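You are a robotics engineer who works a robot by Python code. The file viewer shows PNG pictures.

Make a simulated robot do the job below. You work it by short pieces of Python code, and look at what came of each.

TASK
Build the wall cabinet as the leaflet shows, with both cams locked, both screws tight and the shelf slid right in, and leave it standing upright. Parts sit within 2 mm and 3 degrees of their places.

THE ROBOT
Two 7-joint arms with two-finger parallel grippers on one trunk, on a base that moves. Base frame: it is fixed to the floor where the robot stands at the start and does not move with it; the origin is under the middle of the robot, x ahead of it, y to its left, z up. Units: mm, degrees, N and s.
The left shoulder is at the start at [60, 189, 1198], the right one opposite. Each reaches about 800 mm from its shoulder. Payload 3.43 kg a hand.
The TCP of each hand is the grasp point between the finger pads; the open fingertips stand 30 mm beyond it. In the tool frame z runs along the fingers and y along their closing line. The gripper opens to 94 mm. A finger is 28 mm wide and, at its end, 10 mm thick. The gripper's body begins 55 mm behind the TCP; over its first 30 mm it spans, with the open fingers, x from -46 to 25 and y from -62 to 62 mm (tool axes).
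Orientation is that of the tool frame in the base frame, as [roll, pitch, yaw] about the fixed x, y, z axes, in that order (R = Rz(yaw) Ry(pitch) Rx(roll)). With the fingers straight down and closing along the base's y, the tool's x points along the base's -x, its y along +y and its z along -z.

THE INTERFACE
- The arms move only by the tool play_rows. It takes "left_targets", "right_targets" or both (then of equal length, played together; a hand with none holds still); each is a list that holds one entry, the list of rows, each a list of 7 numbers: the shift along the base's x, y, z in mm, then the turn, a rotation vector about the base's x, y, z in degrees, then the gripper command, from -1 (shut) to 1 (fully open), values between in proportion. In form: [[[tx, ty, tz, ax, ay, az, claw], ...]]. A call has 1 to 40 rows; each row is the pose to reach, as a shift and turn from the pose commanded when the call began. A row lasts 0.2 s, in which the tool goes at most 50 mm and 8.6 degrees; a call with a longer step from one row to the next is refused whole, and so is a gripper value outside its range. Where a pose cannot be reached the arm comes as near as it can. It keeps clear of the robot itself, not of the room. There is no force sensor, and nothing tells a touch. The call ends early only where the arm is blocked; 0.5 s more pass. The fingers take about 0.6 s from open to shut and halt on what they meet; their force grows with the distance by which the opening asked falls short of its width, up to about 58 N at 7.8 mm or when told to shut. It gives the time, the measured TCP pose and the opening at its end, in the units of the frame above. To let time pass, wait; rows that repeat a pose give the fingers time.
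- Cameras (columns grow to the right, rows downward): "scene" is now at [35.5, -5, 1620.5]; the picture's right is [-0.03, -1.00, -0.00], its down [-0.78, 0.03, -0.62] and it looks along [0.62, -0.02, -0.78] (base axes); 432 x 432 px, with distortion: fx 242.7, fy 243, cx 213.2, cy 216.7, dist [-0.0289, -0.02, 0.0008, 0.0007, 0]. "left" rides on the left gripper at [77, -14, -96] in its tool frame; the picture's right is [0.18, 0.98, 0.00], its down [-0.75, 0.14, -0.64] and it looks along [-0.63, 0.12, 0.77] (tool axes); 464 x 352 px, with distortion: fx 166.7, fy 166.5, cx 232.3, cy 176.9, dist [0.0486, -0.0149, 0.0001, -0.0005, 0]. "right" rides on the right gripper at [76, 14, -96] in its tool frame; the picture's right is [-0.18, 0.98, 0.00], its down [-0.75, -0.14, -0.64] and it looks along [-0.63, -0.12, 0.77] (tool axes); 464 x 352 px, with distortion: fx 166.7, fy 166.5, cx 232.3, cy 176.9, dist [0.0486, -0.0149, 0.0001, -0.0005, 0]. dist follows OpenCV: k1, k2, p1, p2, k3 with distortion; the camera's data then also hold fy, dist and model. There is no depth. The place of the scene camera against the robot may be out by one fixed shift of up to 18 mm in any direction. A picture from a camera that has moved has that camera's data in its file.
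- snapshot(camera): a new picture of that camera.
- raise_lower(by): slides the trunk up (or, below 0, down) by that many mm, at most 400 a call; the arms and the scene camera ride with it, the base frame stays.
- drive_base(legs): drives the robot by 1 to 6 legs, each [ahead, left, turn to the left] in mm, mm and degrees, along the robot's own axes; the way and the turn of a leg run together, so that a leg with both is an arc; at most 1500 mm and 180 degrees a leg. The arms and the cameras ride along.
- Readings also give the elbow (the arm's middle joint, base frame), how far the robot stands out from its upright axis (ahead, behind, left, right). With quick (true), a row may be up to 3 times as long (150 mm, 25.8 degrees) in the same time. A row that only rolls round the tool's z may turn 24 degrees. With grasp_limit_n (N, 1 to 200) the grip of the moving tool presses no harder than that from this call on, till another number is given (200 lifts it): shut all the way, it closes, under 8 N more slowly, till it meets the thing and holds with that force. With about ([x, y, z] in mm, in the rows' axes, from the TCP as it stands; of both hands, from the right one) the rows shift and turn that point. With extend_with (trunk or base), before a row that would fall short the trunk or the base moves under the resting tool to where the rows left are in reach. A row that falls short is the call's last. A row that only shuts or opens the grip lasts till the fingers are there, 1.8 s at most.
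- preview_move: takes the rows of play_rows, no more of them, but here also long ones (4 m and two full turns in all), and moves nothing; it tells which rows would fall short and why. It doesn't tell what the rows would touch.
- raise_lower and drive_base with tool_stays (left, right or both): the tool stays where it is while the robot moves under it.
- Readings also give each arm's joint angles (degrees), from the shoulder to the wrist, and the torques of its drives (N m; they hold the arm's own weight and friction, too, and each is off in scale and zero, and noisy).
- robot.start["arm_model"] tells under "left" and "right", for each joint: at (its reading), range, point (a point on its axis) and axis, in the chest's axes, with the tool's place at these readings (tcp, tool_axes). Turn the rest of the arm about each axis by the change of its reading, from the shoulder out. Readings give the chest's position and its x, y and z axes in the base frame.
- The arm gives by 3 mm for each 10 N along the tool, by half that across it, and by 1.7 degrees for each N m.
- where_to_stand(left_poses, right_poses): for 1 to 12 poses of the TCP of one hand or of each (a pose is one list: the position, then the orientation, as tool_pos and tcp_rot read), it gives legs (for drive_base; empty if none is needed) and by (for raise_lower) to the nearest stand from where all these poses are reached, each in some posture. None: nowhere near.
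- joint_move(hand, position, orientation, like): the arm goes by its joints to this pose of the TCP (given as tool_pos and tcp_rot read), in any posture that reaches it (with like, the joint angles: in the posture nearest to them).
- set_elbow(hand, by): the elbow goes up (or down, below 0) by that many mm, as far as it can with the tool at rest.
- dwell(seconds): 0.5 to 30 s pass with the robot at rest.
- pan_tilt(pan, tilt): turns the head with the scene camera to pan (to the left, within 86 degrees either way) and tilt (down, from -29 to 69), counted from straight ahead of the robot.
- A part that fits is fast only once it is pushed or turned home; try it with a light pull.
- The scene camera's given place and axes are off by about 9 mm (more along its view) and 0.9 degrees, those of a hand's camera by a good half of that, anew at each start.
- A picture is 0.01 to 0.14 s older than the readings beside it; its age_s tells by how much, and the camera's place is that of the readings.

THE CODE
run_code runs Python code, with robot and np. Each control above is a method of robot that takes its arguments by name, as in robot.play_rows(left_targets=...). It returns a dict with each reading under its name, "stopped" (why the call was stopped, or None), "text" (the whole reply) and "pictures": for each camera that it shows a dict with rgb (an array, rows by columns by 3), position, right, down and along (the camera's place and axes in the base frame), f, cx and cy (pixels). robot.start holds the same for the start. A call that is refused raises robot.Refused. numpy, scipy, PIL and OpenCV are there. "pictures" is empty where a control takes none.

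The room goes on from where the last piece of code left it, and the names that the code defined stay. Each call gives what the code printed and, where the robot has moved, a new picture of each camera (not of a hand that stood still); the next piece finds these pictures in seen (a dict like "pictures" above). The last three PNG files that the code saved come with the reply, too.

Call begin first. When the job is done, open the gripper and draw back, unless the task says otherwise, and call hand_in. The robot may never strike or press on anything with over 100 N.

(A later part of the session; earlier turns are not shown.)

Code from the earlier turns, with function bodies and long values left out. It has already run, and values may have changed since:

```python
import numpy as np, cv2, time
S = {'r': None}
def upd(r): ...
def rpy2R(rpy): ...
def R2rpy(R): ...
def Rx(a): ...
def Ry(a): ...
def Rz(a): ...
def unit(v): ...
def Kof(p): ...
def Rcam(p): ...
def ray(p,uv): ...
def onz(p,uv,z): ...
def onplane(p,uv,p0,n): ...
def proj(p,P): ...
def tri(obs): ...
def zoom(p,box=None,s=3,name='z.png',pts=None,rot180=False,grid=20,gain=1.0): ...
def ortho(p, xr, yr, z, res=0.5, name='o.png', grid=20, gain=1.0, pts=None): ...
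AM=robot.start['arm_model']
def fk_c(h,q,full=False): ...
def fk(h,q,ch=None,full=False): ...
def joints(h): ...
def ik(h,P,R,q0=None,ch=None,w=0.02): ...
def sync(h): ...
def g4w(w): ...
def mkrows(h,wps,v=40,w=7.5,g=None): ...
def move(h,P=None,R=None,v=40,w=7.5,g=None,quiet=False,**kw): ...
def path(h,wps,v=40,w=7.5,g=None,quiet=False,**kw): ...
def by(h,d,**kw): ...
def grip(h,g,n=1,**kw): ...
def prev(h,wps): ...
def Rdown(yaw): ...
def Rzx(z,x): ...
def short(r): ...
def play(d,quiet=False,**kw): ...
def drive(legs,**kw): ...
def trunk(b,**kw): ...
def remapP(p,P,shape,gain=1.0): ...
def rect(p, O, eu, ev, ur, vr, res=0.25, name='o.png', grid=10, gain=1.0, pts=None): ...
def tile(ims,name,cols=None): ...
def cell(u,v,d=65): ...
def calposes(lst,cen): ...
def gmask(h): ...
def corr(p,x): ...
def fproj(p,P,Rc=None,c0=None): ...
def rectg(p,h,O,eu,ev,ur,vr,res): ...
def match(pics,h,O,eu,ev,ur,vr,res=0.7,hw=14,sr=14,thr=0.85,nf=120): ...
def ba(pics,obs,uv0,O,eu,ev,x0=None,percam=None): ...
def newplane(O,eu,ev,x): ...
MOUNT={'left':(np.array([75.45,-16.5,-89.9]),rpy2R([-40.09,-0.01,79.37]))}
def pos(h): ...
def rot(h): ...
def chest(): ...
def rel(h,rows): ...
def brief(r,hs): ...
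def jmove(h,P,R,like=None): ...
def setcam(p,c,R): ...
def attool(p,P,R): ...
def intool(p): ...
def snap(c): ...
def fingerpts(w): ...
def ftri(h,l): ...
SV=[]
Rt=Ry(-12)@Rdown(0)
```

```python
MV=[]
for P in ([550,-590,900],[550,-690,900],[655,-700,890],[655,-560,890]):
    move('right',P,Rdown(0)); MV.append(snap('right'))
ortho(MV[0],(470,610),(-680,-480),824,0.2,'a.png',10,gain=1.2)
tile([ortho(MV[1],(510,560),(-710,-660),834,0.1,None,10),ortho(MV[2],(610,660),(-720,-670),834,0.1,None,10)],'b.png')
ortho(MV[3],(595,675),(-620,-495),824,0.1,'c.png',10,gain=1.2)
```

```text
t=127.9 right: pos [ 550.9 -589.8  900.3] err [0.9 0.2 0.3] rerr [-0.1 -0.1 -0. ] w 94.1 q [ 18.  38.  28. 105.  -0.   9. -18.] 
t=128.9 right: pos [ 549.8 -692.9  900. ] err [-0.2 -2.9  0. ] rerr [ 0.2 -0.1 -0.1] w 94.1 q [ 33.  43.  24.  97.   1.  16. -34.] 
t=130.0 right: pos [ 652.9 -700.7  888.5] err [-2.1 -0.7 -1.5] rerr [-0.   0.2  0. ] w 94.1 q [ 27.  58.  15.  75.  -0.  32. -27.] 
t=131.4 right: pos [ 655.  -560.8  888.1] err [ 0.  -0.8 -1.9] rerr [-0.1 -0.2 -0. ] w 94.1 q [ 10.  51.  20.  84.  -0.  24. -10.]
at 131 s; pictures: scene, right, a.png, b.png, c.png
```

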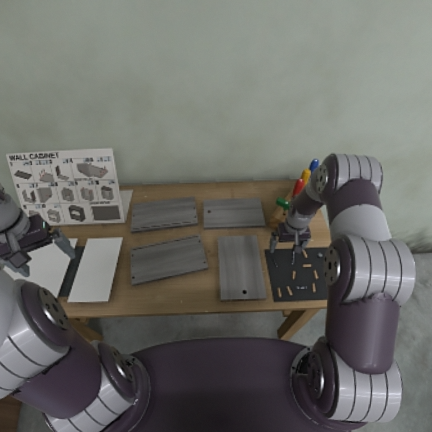

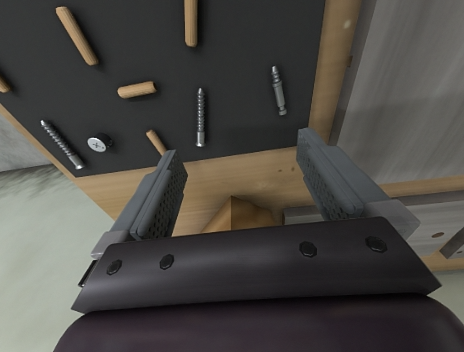

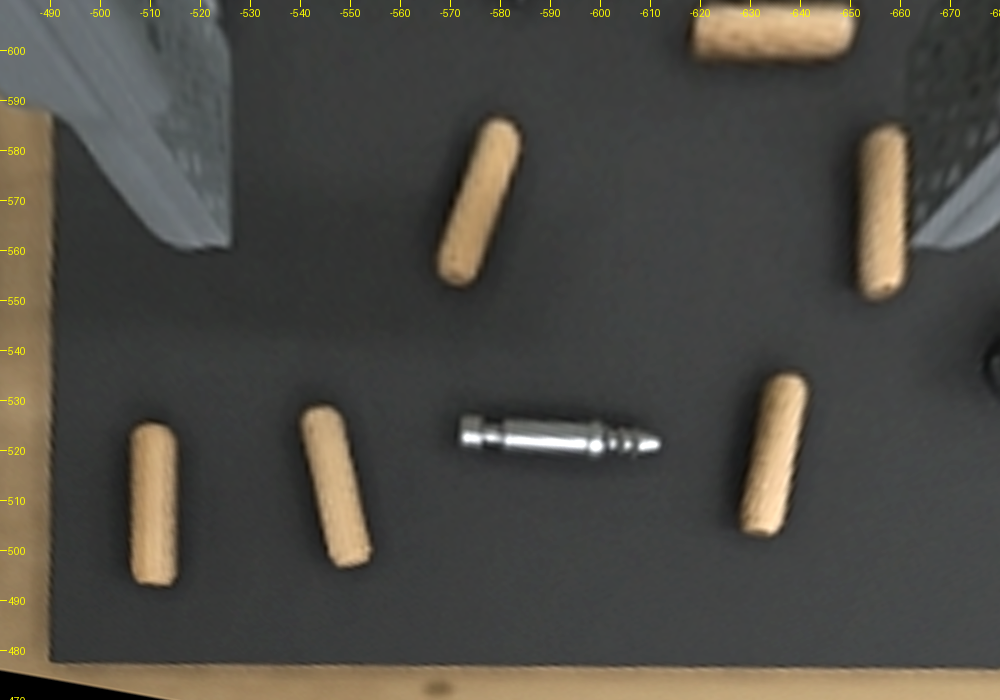

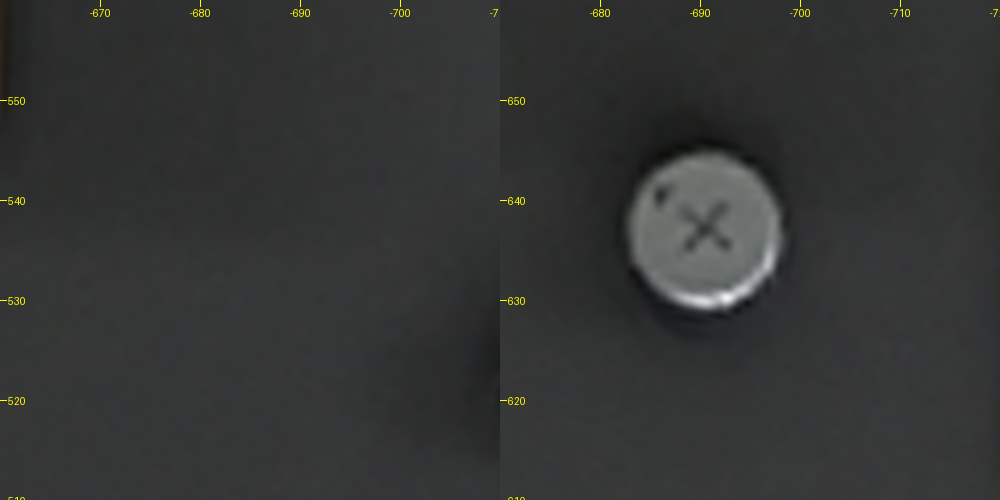

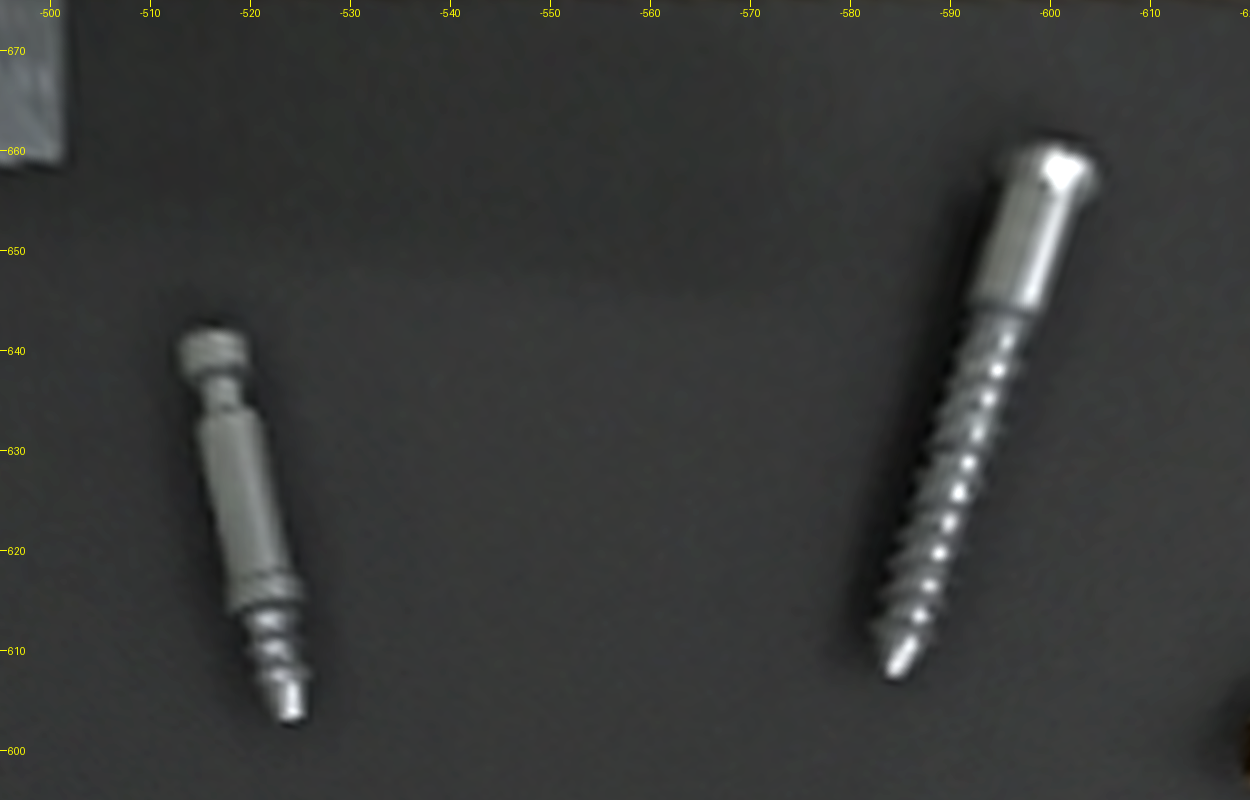

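```python
print(MV[1]['position'],MV[1]['tp'],MV[1]['age_s'])
zoom(MV[1],(0,0,464,240),3,'a.png'); ortho(MV[1],(470,610),(-780,-580),824,0.2,'b.png',10,gain=1.2)
```

```text
[ 474.   -683.92  991.01] [ 549.35 -692.4   899.49] 0.03
at 131 s; pictures: a.png, b.png
```

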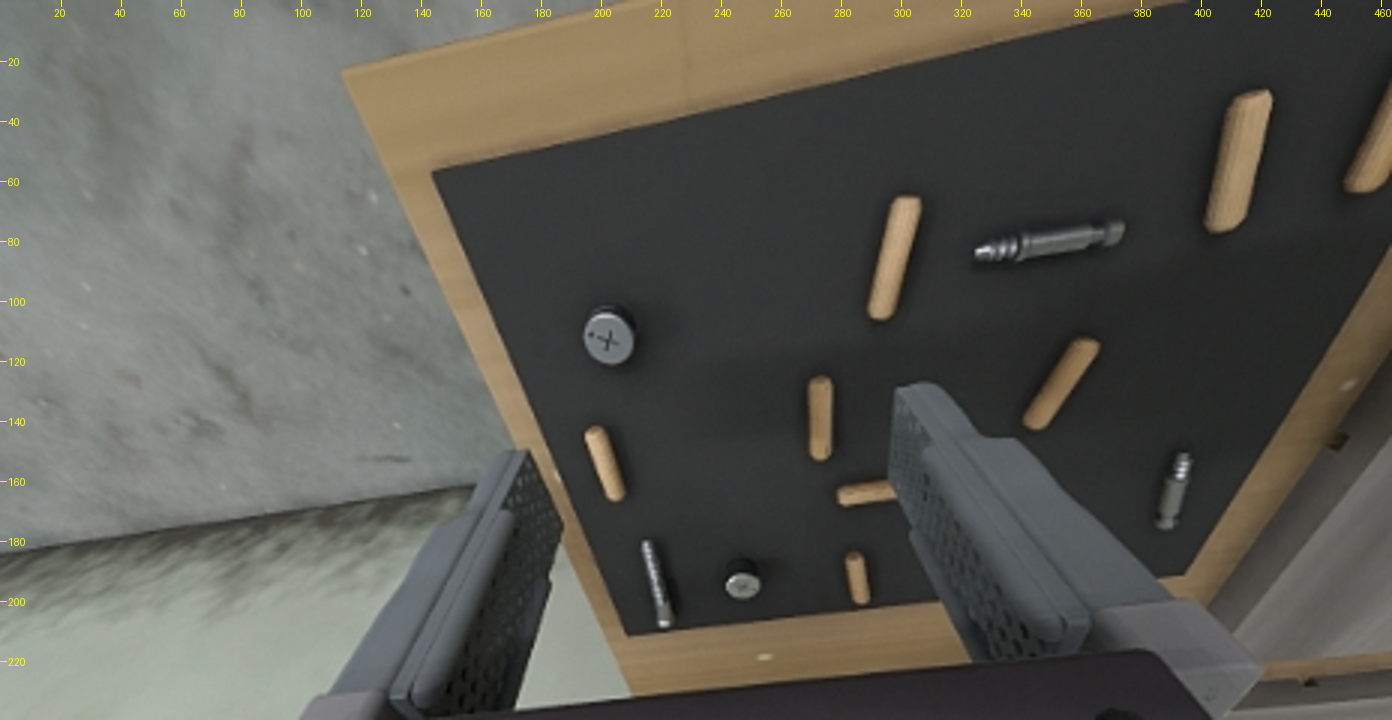

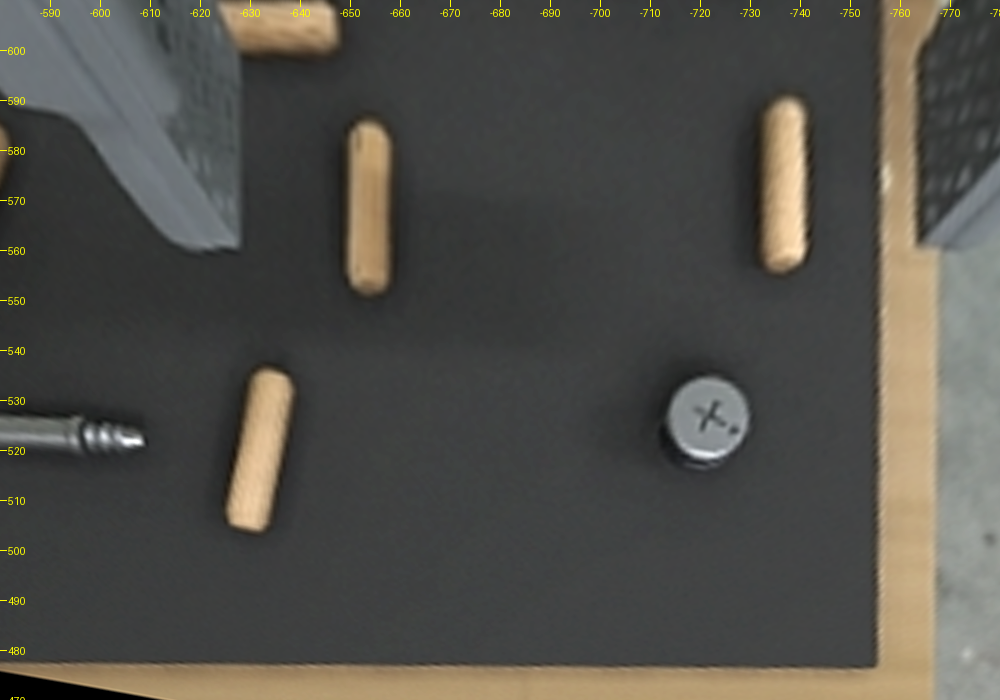

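```python
move('right',[620,-640,980],Rdown(0),v=25); pn=snap('right')
ortho(pn,(470,740),(-830,-470),829,0.3,'a.png',20,gain=1.2)
# heights by triangulation
def back(p,xy,z): return proj(p,[[xy[0],xy[1],z]])[0]
print('mat corner',tri([(MV[0],back(MV[0],(477.5,-490),824)),(SV[-1],back(SV[-1],(677,-491.5),824))])[0])
print('bolt tip',tri([(MV[0],back(MV[0],(521.3,-612),824)),(MV[1],back(MV[1],(522,-609),824))]))
print('cam far',tri([(MV[2],back(MV[2],(637.2,-690.6),834)),(MV[3],(97,143.5)),(MV[1],(247,194.3))]))
print('cam near',tri([(MV[1],back(MV[1],(527,-722),824)),(MV[1],back(MV[1],(527,-722),824)+0.0)])[0] if 0 else '')
zoom(MV[0],(0,0,464,240),3,'b.png')
```

```text
t=133.2 right: pos [ 619.6 -640.4  979.6] err [-0.4 -0.4 -0.4] rerr [-0.  -0.2  0. ] w 94.1 q [ 22.  37.  19.  93.   0.  31. -22.] 
mat corner [ 470.61 -704.96 1205.95]
bolt tip (array([ 520.31, -611.15,  828.71]), [array([0.08, 0.38]), array([ 0.03, -0.43])])
cam far (array([ 635.73, -690.97,  836.3 ]), [array([-0.45, -0.51]), array([-0.01,  0.97]), array([ 0.38, -0.36])])
cam near
at 133 s; pictures: scene, right, a.png, b.png
```

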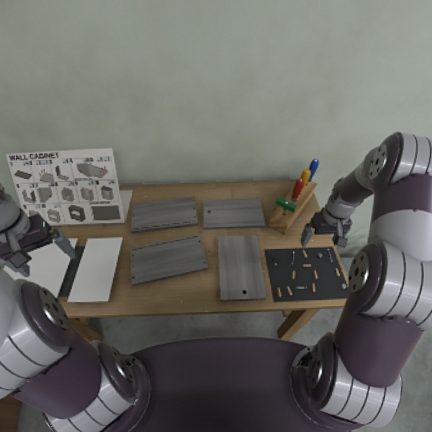

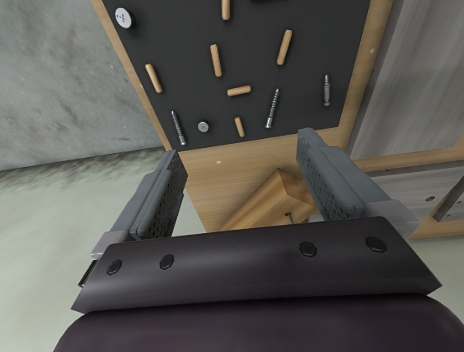

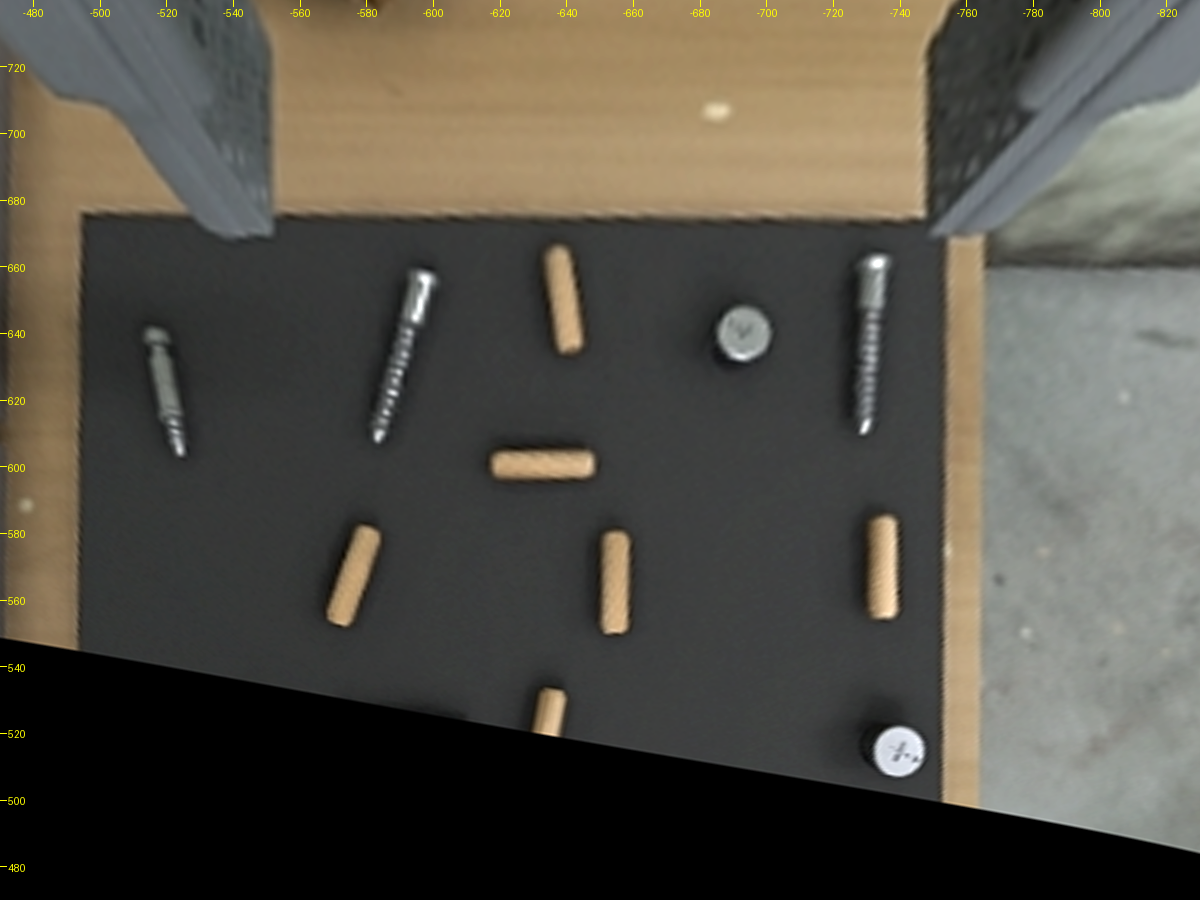

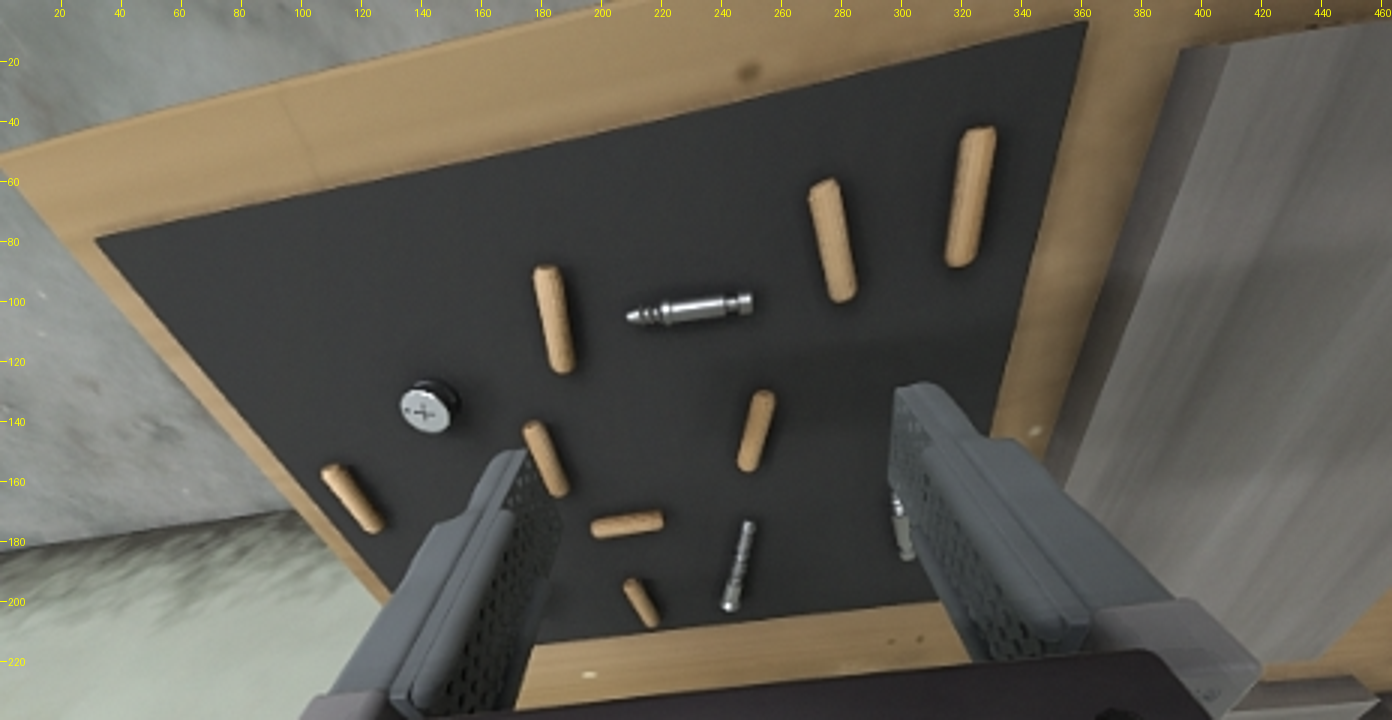

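```python
def findcam(p,c,z=836.3,r=30):
    res=0.25; im=np.array(ortho(p,(c[0]-r,c[0]+r),(c[1]-r,c[1]+r),z,res,None,0)).astype(float)
    g=im.mean(2); sat=im.max(2)-im.min(2); m=((g>85)&(sat<28)).astype(np.uint8)
    m=cv2.morphologyEx(m,cv2.MORPH_CLOSE,np.ones((11,11),np.uint8)); m=cv2.morphologyEx(m,cv2.MORPH_OPEN,np.ones((15,15),np.uint8))
    n,l,st,ce=cv2.connectedComponentsWithStats(m)
    k=[i for i in range(1,n) if 120<st[i,4]*res*res<260]
    return np.array([c[0]+r-ce[k[0]][1]*res,c[1]+r-ce[k[0]][0]*res]) if k else None
p=snap('right'); print(S['r']['time'])
c0=findcam(pn,(520,-735)); c1=findcam(p,(520,-735)); print(c0,c1)
ortho(p,(470,600),(-800,-650),836,0.2,'a.png',20)
if c1 is not None and np.linalg.norm(c1-c0)>1.5:
    path('right',[([c1[0]-2,c1[1]+15,900],None),([c1[0]-2,c1[1]+15,857],None)],v=45)
```

```text
133.2
[ 515.5 -736.4] [ 515.5 -736.4]
at 133 s; pictures: a.png
```

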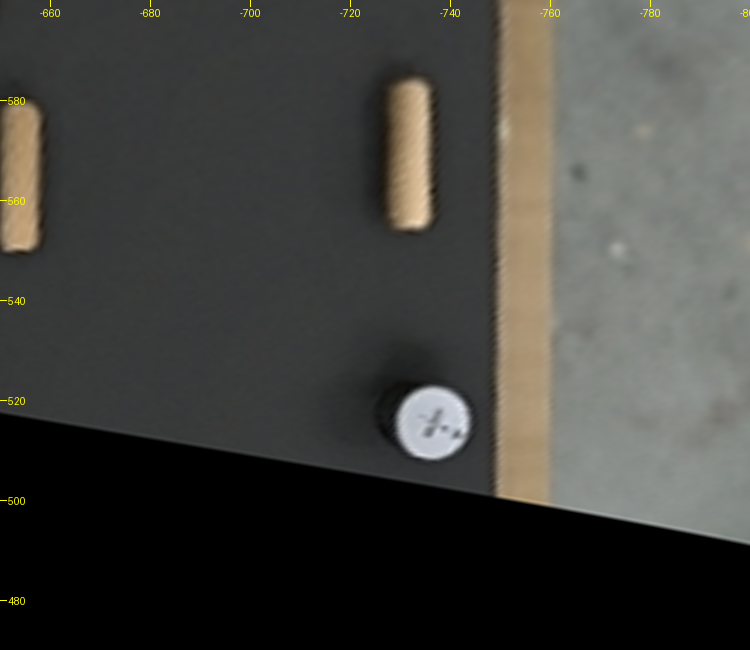

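```python
move('right',[513,-716,980],v=40)
p=snap('right'); c1=findcam(p,(520,-735)); print(c1)
if c1 is not None and np.linalg.norm(c1-c0)<3:
    path('right',[([513,-716,885],None),([513,-716,859],None)],v=48)
    p=snap('right'); print(findcam(p,(520,-725)),p['tp']); zoom(p,(120,60,360,240),4,'a.png')
```

```text
t=134.5 right: pos [ 512.9 -716.7  978.5] err [-0.1 -0.7 -1.5] rerr [-0.  -0.2  0. ] w 94.1 q [ 39.  29.  24. 104.   0.  24. -40.] 
[ 514.46 -735.43]
t=135.6 right: pos [ 514.2 -719.2  857.1] err [ 1.2 -3.2 -1.9] rerr [-0.  -0.1  0. ] w 94.1 q [ 39.  47.  29.  93.   0.  11. -40.] 
[ 515.34 -737.31] [ 513.68 -720.78  857.39]
at 136 s; pictures: scene, right, a.png
```

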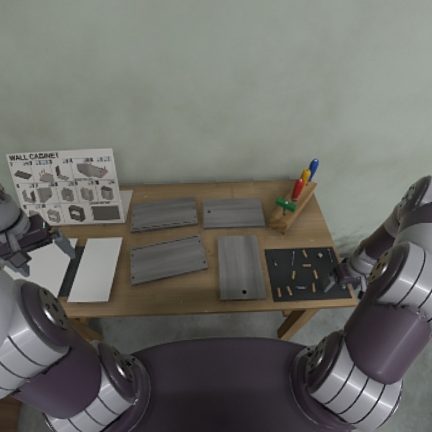

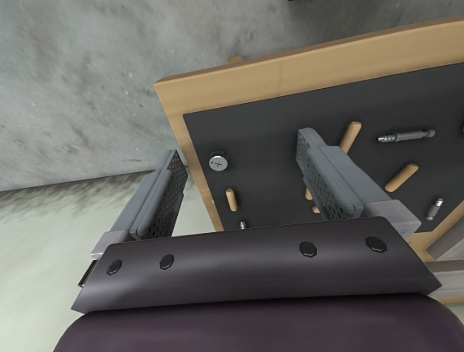

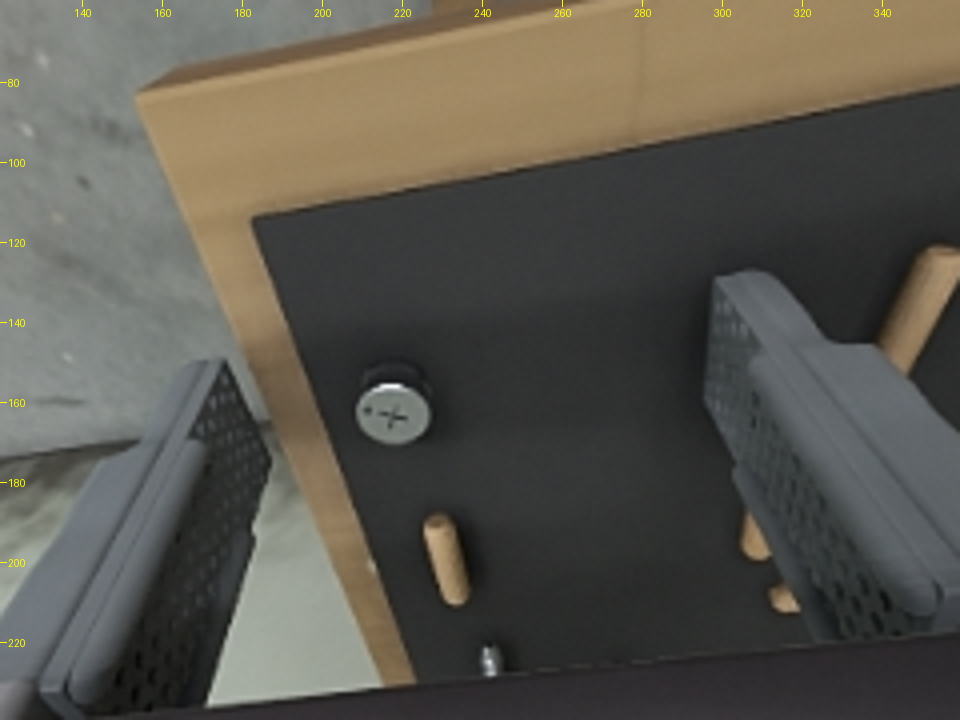

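```python
by('right',[0,0,22]); move('right',[515,-735,880],Rdown(70),g=g4w(40),v=20)
p=snap('right'); c=findcam(p,(515,-735),r=14); print(c,p['tp'])
ortho(p,(490,540),(-760,-710),836.3,0.1,'a.png',10); zoom(p,(180,100,290,190),8,'b.png')
```

```text
t=136.3 right: pos [ 512.4 -717.9  880.2] err [-0.6 -1.9 -0.8] rerr [-0.1 -0.2 -0. ] w 94.1 q [ 39.  43.  29.  96.   0.  12. -40.] 
t=138.8 right: pos [ 514.7 -735.7  879. ] err [-0.3 -0.7 -1. ] rerr [0.  0.1 0.2] w 39.5 q [  41.   44.   28.   93.   -0.   15. -112.] 
[ 515.16 -735.95] [ 513.9  -736.13  878.69]
at 139 s; pictures: scene, right, a.png, b.png
```

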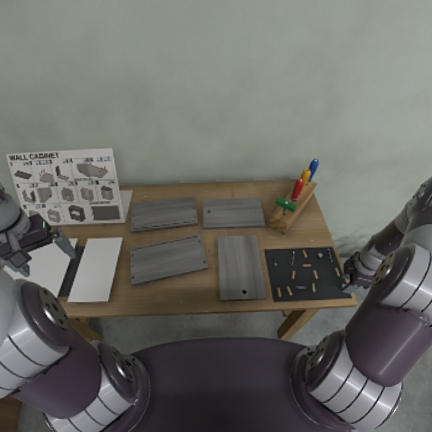

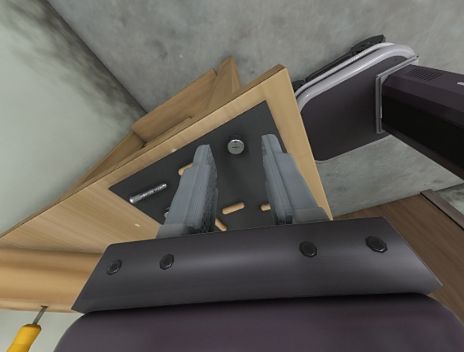

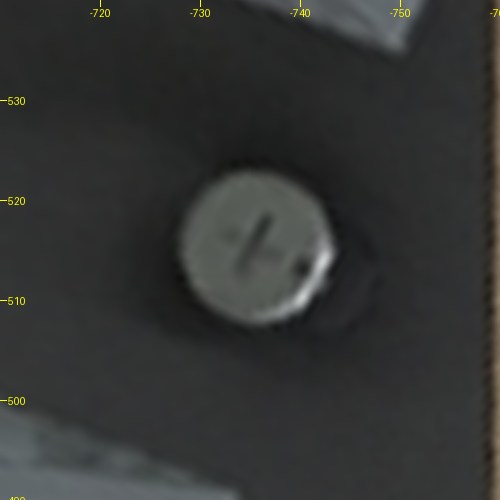

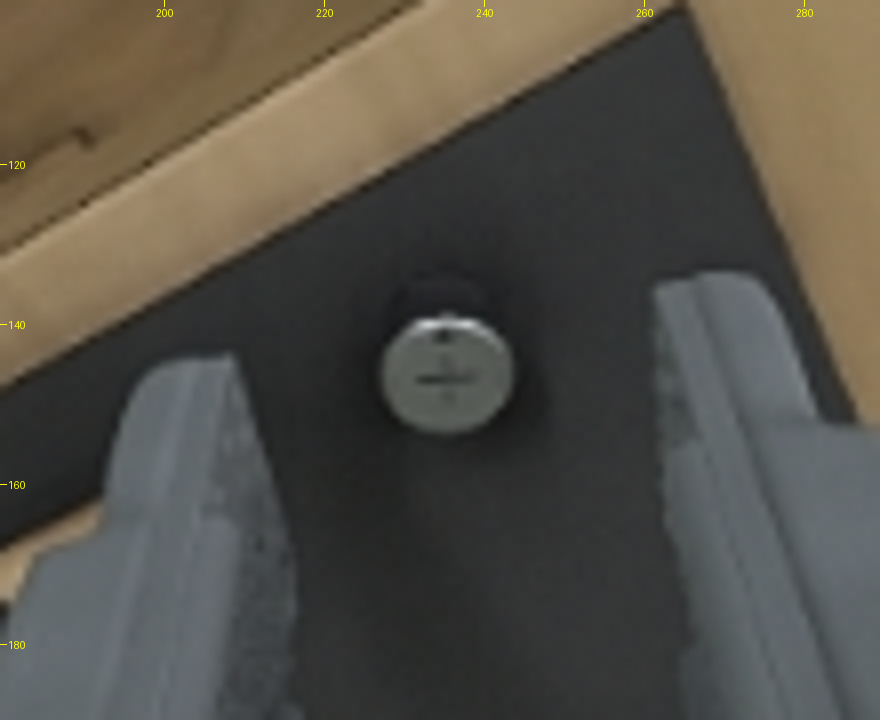

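```python
move('right',[515.2,-735.8,860],v=6)
grip('right',-1,grasp_limit_n=25)
p1=snap('right')
by('right',[0,0,60],v=20)
p2=snap('right')
tile([zoom(p1,(195,115,275,185),8,None),zoom(p2,(195,115,275,185),8,None)],'a.png')
```

```text
t=140.1 right: pos [ 515.6 -736.9  858. ] err [ 0.4 -1.1 -2. ] rerr [0.1 0.2 0.2] w 39.5 q [  41.   48.   28.   90.    0.   14. -112.] 
t=142.2 right: pos [ 516.2 -736.4  859.1] err [ 1.  -0.6 -0.9] rerr [0.2 0.2 0.2] w 12.8 q [  41.   48.   28.   90.    0.   14. -112.] 
t=143.3 right: pos [ 515.8 -737.1  920.3] err [ 0.6 -1.3  0.3] rerr [-0.  -0.1  0.2] w 12.8 q [  41.   38.   27.   96.    0.   19. -112.]
at 143 s; pictures: scene, right, a.png
```

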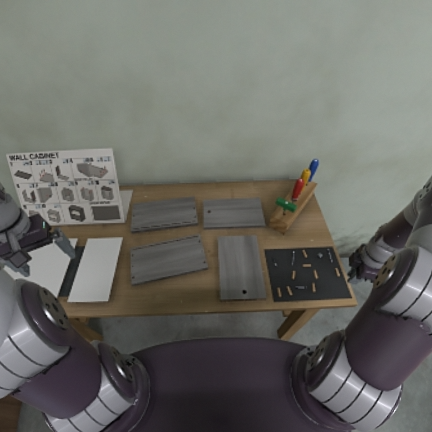

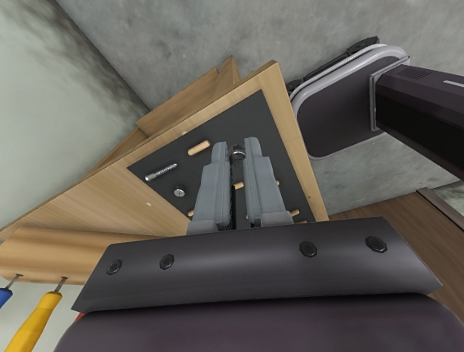

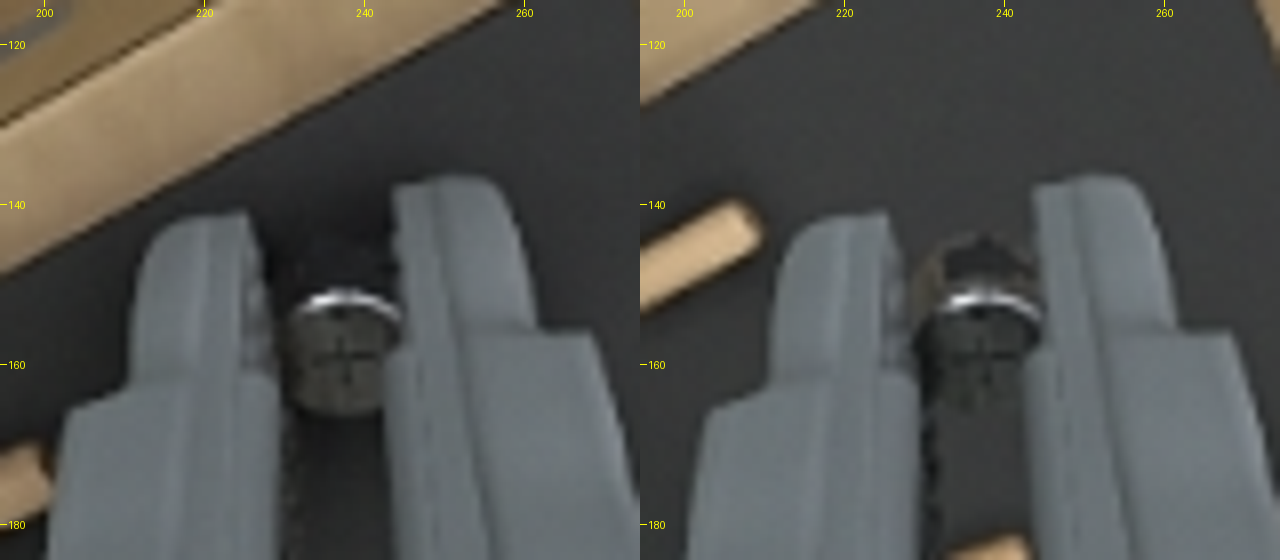

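```python
move('right',[560,-600,1000],Rdown(0))
move('right',[560,-520,1083],Rdown(-90))
RI=Rzx([0,-1,0],[0,0,1])
for like in ([0,30,30,90,80,-80,-20],[0,30,30,90,-80,80,160]):
    print(ik('left',np.array([543,-300,990.]),RI,like))
```

```text
t=146.0 right: pos [ 562.4 -599.7  996.8] err [ 2.4  0.3 -3.2] rerr [-0.1  0.3  0.2] w 12.7 q [ 19.  23.  25. 107.  -0.  25. -19.] 
t=148.9 right: pos [ 560.9 -518.4 1082.8] err [ 0.9  1.6 -0.2] rerr [-0.1  0.1 -0.1] w 12.7 q [  6.  11.  20. 113.  -0.  37.  84.] 
(array([-10.8 ,  -5.31,  94.  ,  68.32,  98.5 ,  54.  ,  23.16]), np.float64(35.61970150483985), np.float64(31.677943278920797))
(array([  2.31,  79.31, -10.37, 119.84, -91.9 , -89.64, 171.  ]), np.float64(0.6750498657209054), np.float64(0.24902312955098854))
at 149 s; pictures: scene, right
```

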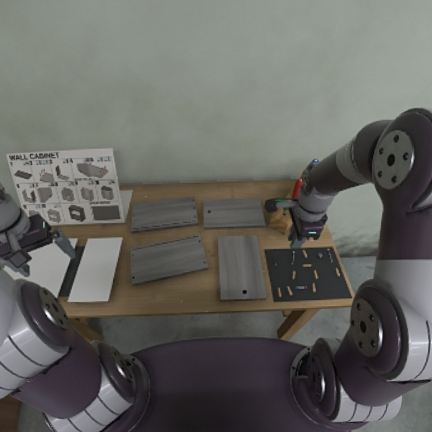

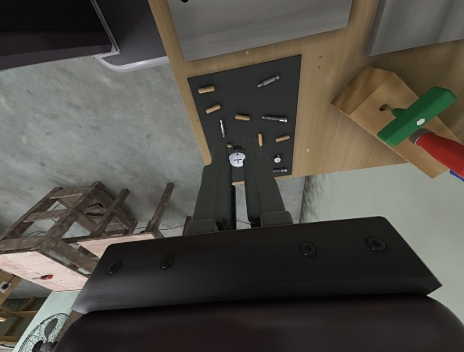

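```python
lib6 = r'''
_A={h:(np.array([unit(a) for a in AM[h]['axis']]),np.array(AM[h]['point'],float),np.array(AM[h]['at'],float),np.array(AM[h]['tcp'],float),np.array(AM[h]['tool_axes'],float).T,np.array(AM[h]['range'],float)) for h in AM}
def _sk(a): return np.array([[0,-a[2],a[1]],[a[2],0,-a[0]],[-a[1],a[0],0]])
_K={h:[(_sk(a),_sk(a)@_sk(a)) for a in _A[h][0]] for h in AM}
def fkj(h,q,ch=None):
    ax,pt,at,tcp,TR,rg=_A[h]; c,C=ch or chest(); R=C.copy(); t=c.copy(); Ps=np.zeros((7,3)); As=np.zeros((7,3))
    d=np.radians(np.array(q)-at); s=np.sin(d); co=1-np.cos(d)
    for i in range(7):
        Ps[i]=R@pt[i]+t; As[i]=R@ax[i]
        R=R@(np.eye(3)+s[i]*_K[h][i][0]+co[i]*_K[h][i][1]); t=Ps[i]-R@pt[i]
    P=R@tcp+t; J=np.r_[np.cross(As,P-Ps).T,As.T]
    return P,R@TR,J,Ps
def ik(h,P,R,q0=None,ch=None,it=80,center=0.0):
    rg=_A[h][5]; q=np.clip(joints(h) if q0 is None else np.array(q0,float),rg[:,0]+1,rg[:,1]-1); W=np.array([1,1,1,200,200,200.])
    ch=ch or chest()
    for k in range(it):
        p,r,J,_=fkj(h,q,ch); e=np.r_[P-p,cv2.Rodrigues(R@r.T)[0].ravel()]*W; J=J*W[:,None]
        if np.linalg.norm(e)<0.05 and (not center or k>25): break
        fr=np.ones(7)
        for _ in range(2):
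            Jf=J*fr; Ji=Jf.T@np.linalg.inv(Jf@Jf.T+25*np.eye(6)); dq=np.degrees(Ji@e)
            if center and k<it-20:
                g=np.exp(-(q-rg[:,0])/12)-np.exp(-(rg[:,1]-q)/12); dq+=fr*((np.eye(7)-Ji@Jf)@g)*center
            fr=fr*~(((q<=rg[:,0]+1.01)&(dq<0))|((q>=rg[:,1]-1.01)&(dq>0)))
        dq*=min(1,15/max(np.abs(dq).max(),1e-9)); q=np.clip(q+dq,rg[:,0]+1,rg[:,1]-1)
    return q,float(np.linalg.norm(e[:3])),float(np.degrees(np.linalg.norm(e[3:])/200))
def margin(h,q): rg=_A[h][5]; return float(np.minimum(q-rg[:,0],rg[:,1]-q).min())
def iks(h,P,R,ch=None,show=True):
    out=[]; P=np.array(P,float)
    for j5,j6 in ((0,35),(0,-50),(80,-60),(-80,-60),(80,35),(-80,35),(150,-50),(-150,-50)):
        for j7 in (-110,0,110):
            q,a,b=ik(h,P,R,[0,40,25,90,j5,j6,j7],ch,center=15)
            if a<1 and b<0.5 and not any(np.abs(q-o).max()<25 for o in out): out.append(q)
    out.sort(key=lambda q:-margin(h,q))
    if show:
        for q in out: print('  ',np.round(q),'margin',round(margin(h,q)),'zmin',round(fkj(h,q,ch)[3][:,2].min()))
        if not out: print('   none')
    return out
'''
open('lib6.py','w').write(lib6); exec(lib6)
t=time.time()
RI=Rzx([0,-1,0],[-1,0,0]); I0=np.array([540,-400,1050.])
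def tcp4cam(h,c,R): return np.array(c,float)-R@MOUNT[h][0]
PI=tcp4cam('left',I0+[-20,75,-10],RI); print(PI); o=iks('left',PI,RI); print(time.time()-t)
```

```text
[ 595.45 -414.9  1023.5 ]
   [-16.  57.  24.  89. -74. -87. 100.] margin 28 zmin 1023
0.2563948631286621
at 149 s; pictures: none, as the robot has not moved
```

```python
jmove('left',PI+[0,150,30],RI,o[0])
move('left',PI)
move('right',I0+[-15,0,35],Rdown(-90),v=30)
pl=snap('left'); pr=snap('right'); c=pr['tp']+pr['tR']@[0,0,29]; uv=proj(pl,c)[0]; print(uv)
zoom(pl,(uv[0]-55,uv[1]-50,uv[0]+55,uv[1]+50),7,'a.png',gain=1.5)
```

```text
t=152.5 left: pos [ 595.2 -264.6 1053.2] err [-0.2  0.3 -0.3] rerr [-0.3  0.1  0.3] w 94.1 q [  8.  53.  20.  98. -97. -91.  98.] 
t=153.8 left: pos [ 595.3 -414.8 1025.8] err [-0.1  0.1  2.3] rerr [-0.2 -0.   0.1] w 94.1 q [-15.  58.  20.  92. -74. -88.  98.] 
t=155.4 right: pos [ 523.4 -401.9 1082. ] err [-1.6 -1.9 -3. ] rerr [-0.1  0.1 -0. ] w 12.7 q [-17.  10.  15. 122.  -0.  34. 106.] 
[201.01  34.98]
at 155 s; pictures: scene, right, left, a.png
```

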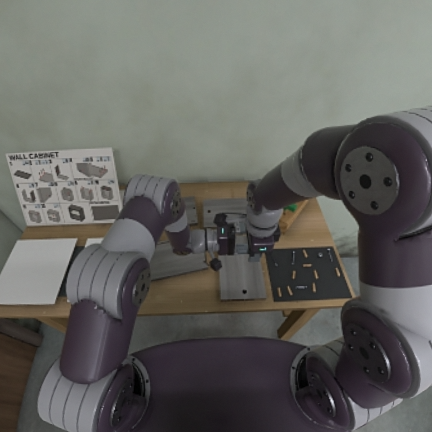

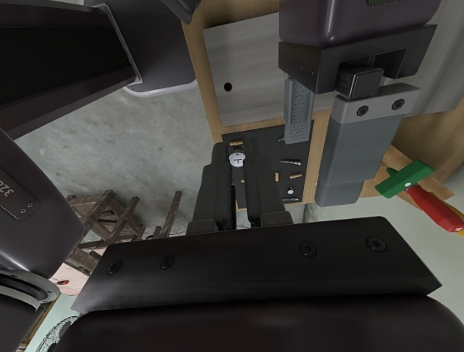

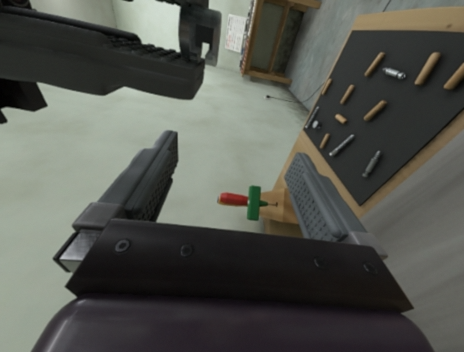

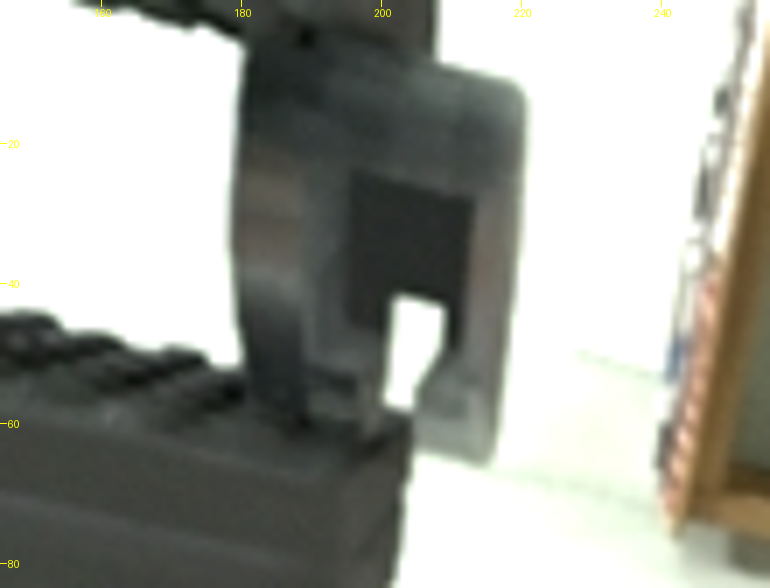

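```python
ims=[]
for P,R in ((I0+[-5,0,62],Rdown(-90)),(I0+[-5,-15,55],Rx(30)@Rdown(-90))):
    move('right',P,R,v=20)
    pl=snap('left'); pr=snap('right'); c=pr['tp']+pr['tR']@[0,0,29]; uv=proj(pl,c)[0]; print(uv)
    ims.append(zoom(pl,(uv[0]-40,uv[1]-40,uv[0]+40,uv[1]+40),6,None,gain=1.8))
tile(ims,'a.png')
```

```text
t=156.2 right: pos [ 533.6 -401.6 1111.7] err [-1.4 -1.6 -0.3] rerr [-0.1  0.1 -0. ] w 12.7 q [-16.   8.  12. 119.  -0.  40. 106.] 
[116.98  52.4 ]
t=157.5 right: pos [ 535.  -415.9 1104.3] err [-0.  -0.9 -0.7] rerr [-0.1  0.  -0.1] w 12.7 q [  6.   8.  19. 120.  44.  46.  49.] 
[128.91  58.44]
at 158 s; pictures: scene, right, a.png
```

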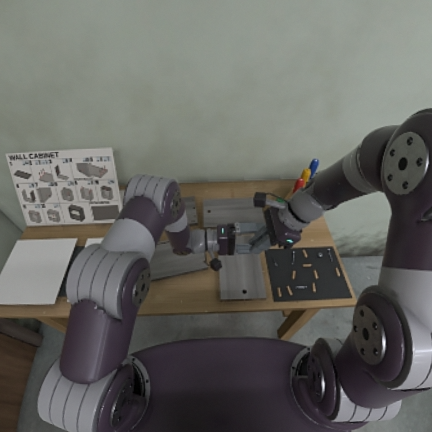

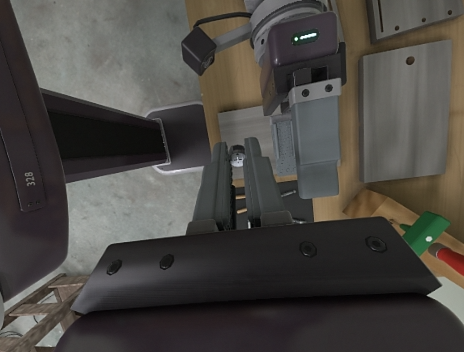

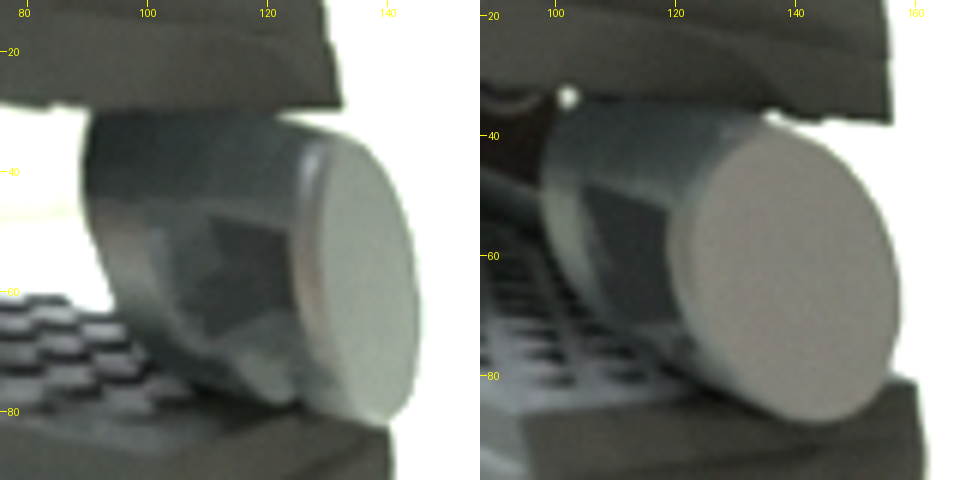

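```python
move('right',[540,-520,1100],Rdown(-60))
move('right',[598,-695,920],Rdown(0))
move('right',[598,-695,870],v=25)
move('right',[598,-695,860],v=4)
grip('right',g4w(26),3)
by('right',[0,0,35],v=15)
p=snap('right'); print(findcam(p,(598,-695),r=20),p['tp'])
ortho(p,(560,660),(-750,-640),836.3,0.2,'a.png',10)
```

```text
t=159.1 right: pos [ 540.9 -519.8 1098.9] err [ 0.9  0.2 -1.1] rerr [0.2 0.2 0. ] w 12.7 q [  6.   8.  16. 118.   0.  38.  54.] 
t=161.3 right: pos [ 596.1 -696.   919.3] err [-1.9 -1.  -0.7] rerr [-0.1 -0.2  0.2] w 12.7 q [ 30.  44.  21.  89.   0.  25. -30.] 
t=162.6 right: pos [ 598.  -694.8  867.4] err [ 0.   0.2 -2.6] rerr [ 0.  -0.2  0.2] w 12.7 q [ 30.  52.  22.  84.   0.  21. -30.] 
t=163.6 right: pos [ 597.9 -694.5  859.6] err [-0.1  0.5 -0.4] rerr [ 0.  -0.2  0.2] w 12.7 q [ 29.  54.  22.  83.   0.  21. -30.] 
t=164.5 right: pos [ 597.8 -694.2  859.4] err [-0.2  0.8 -0.6] rerr [ 0.  -0.1  0.2] w 26.0 q [ 29.  54.  22.  83.   0.  21. -30.] 
t=165.5 right: pos [ 598.  -693.8  893.7] err [ 0.   1.2 -1.3] rerr [ 0.  -0.2  0.2] w 26.0 q [ 29.  48.  22.  87.   0.  23. -30.] 
[ 598.   -695.55] [ 596.78 -694.69  893.62]
at 166 s; pictures: scene, right, a.png
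```

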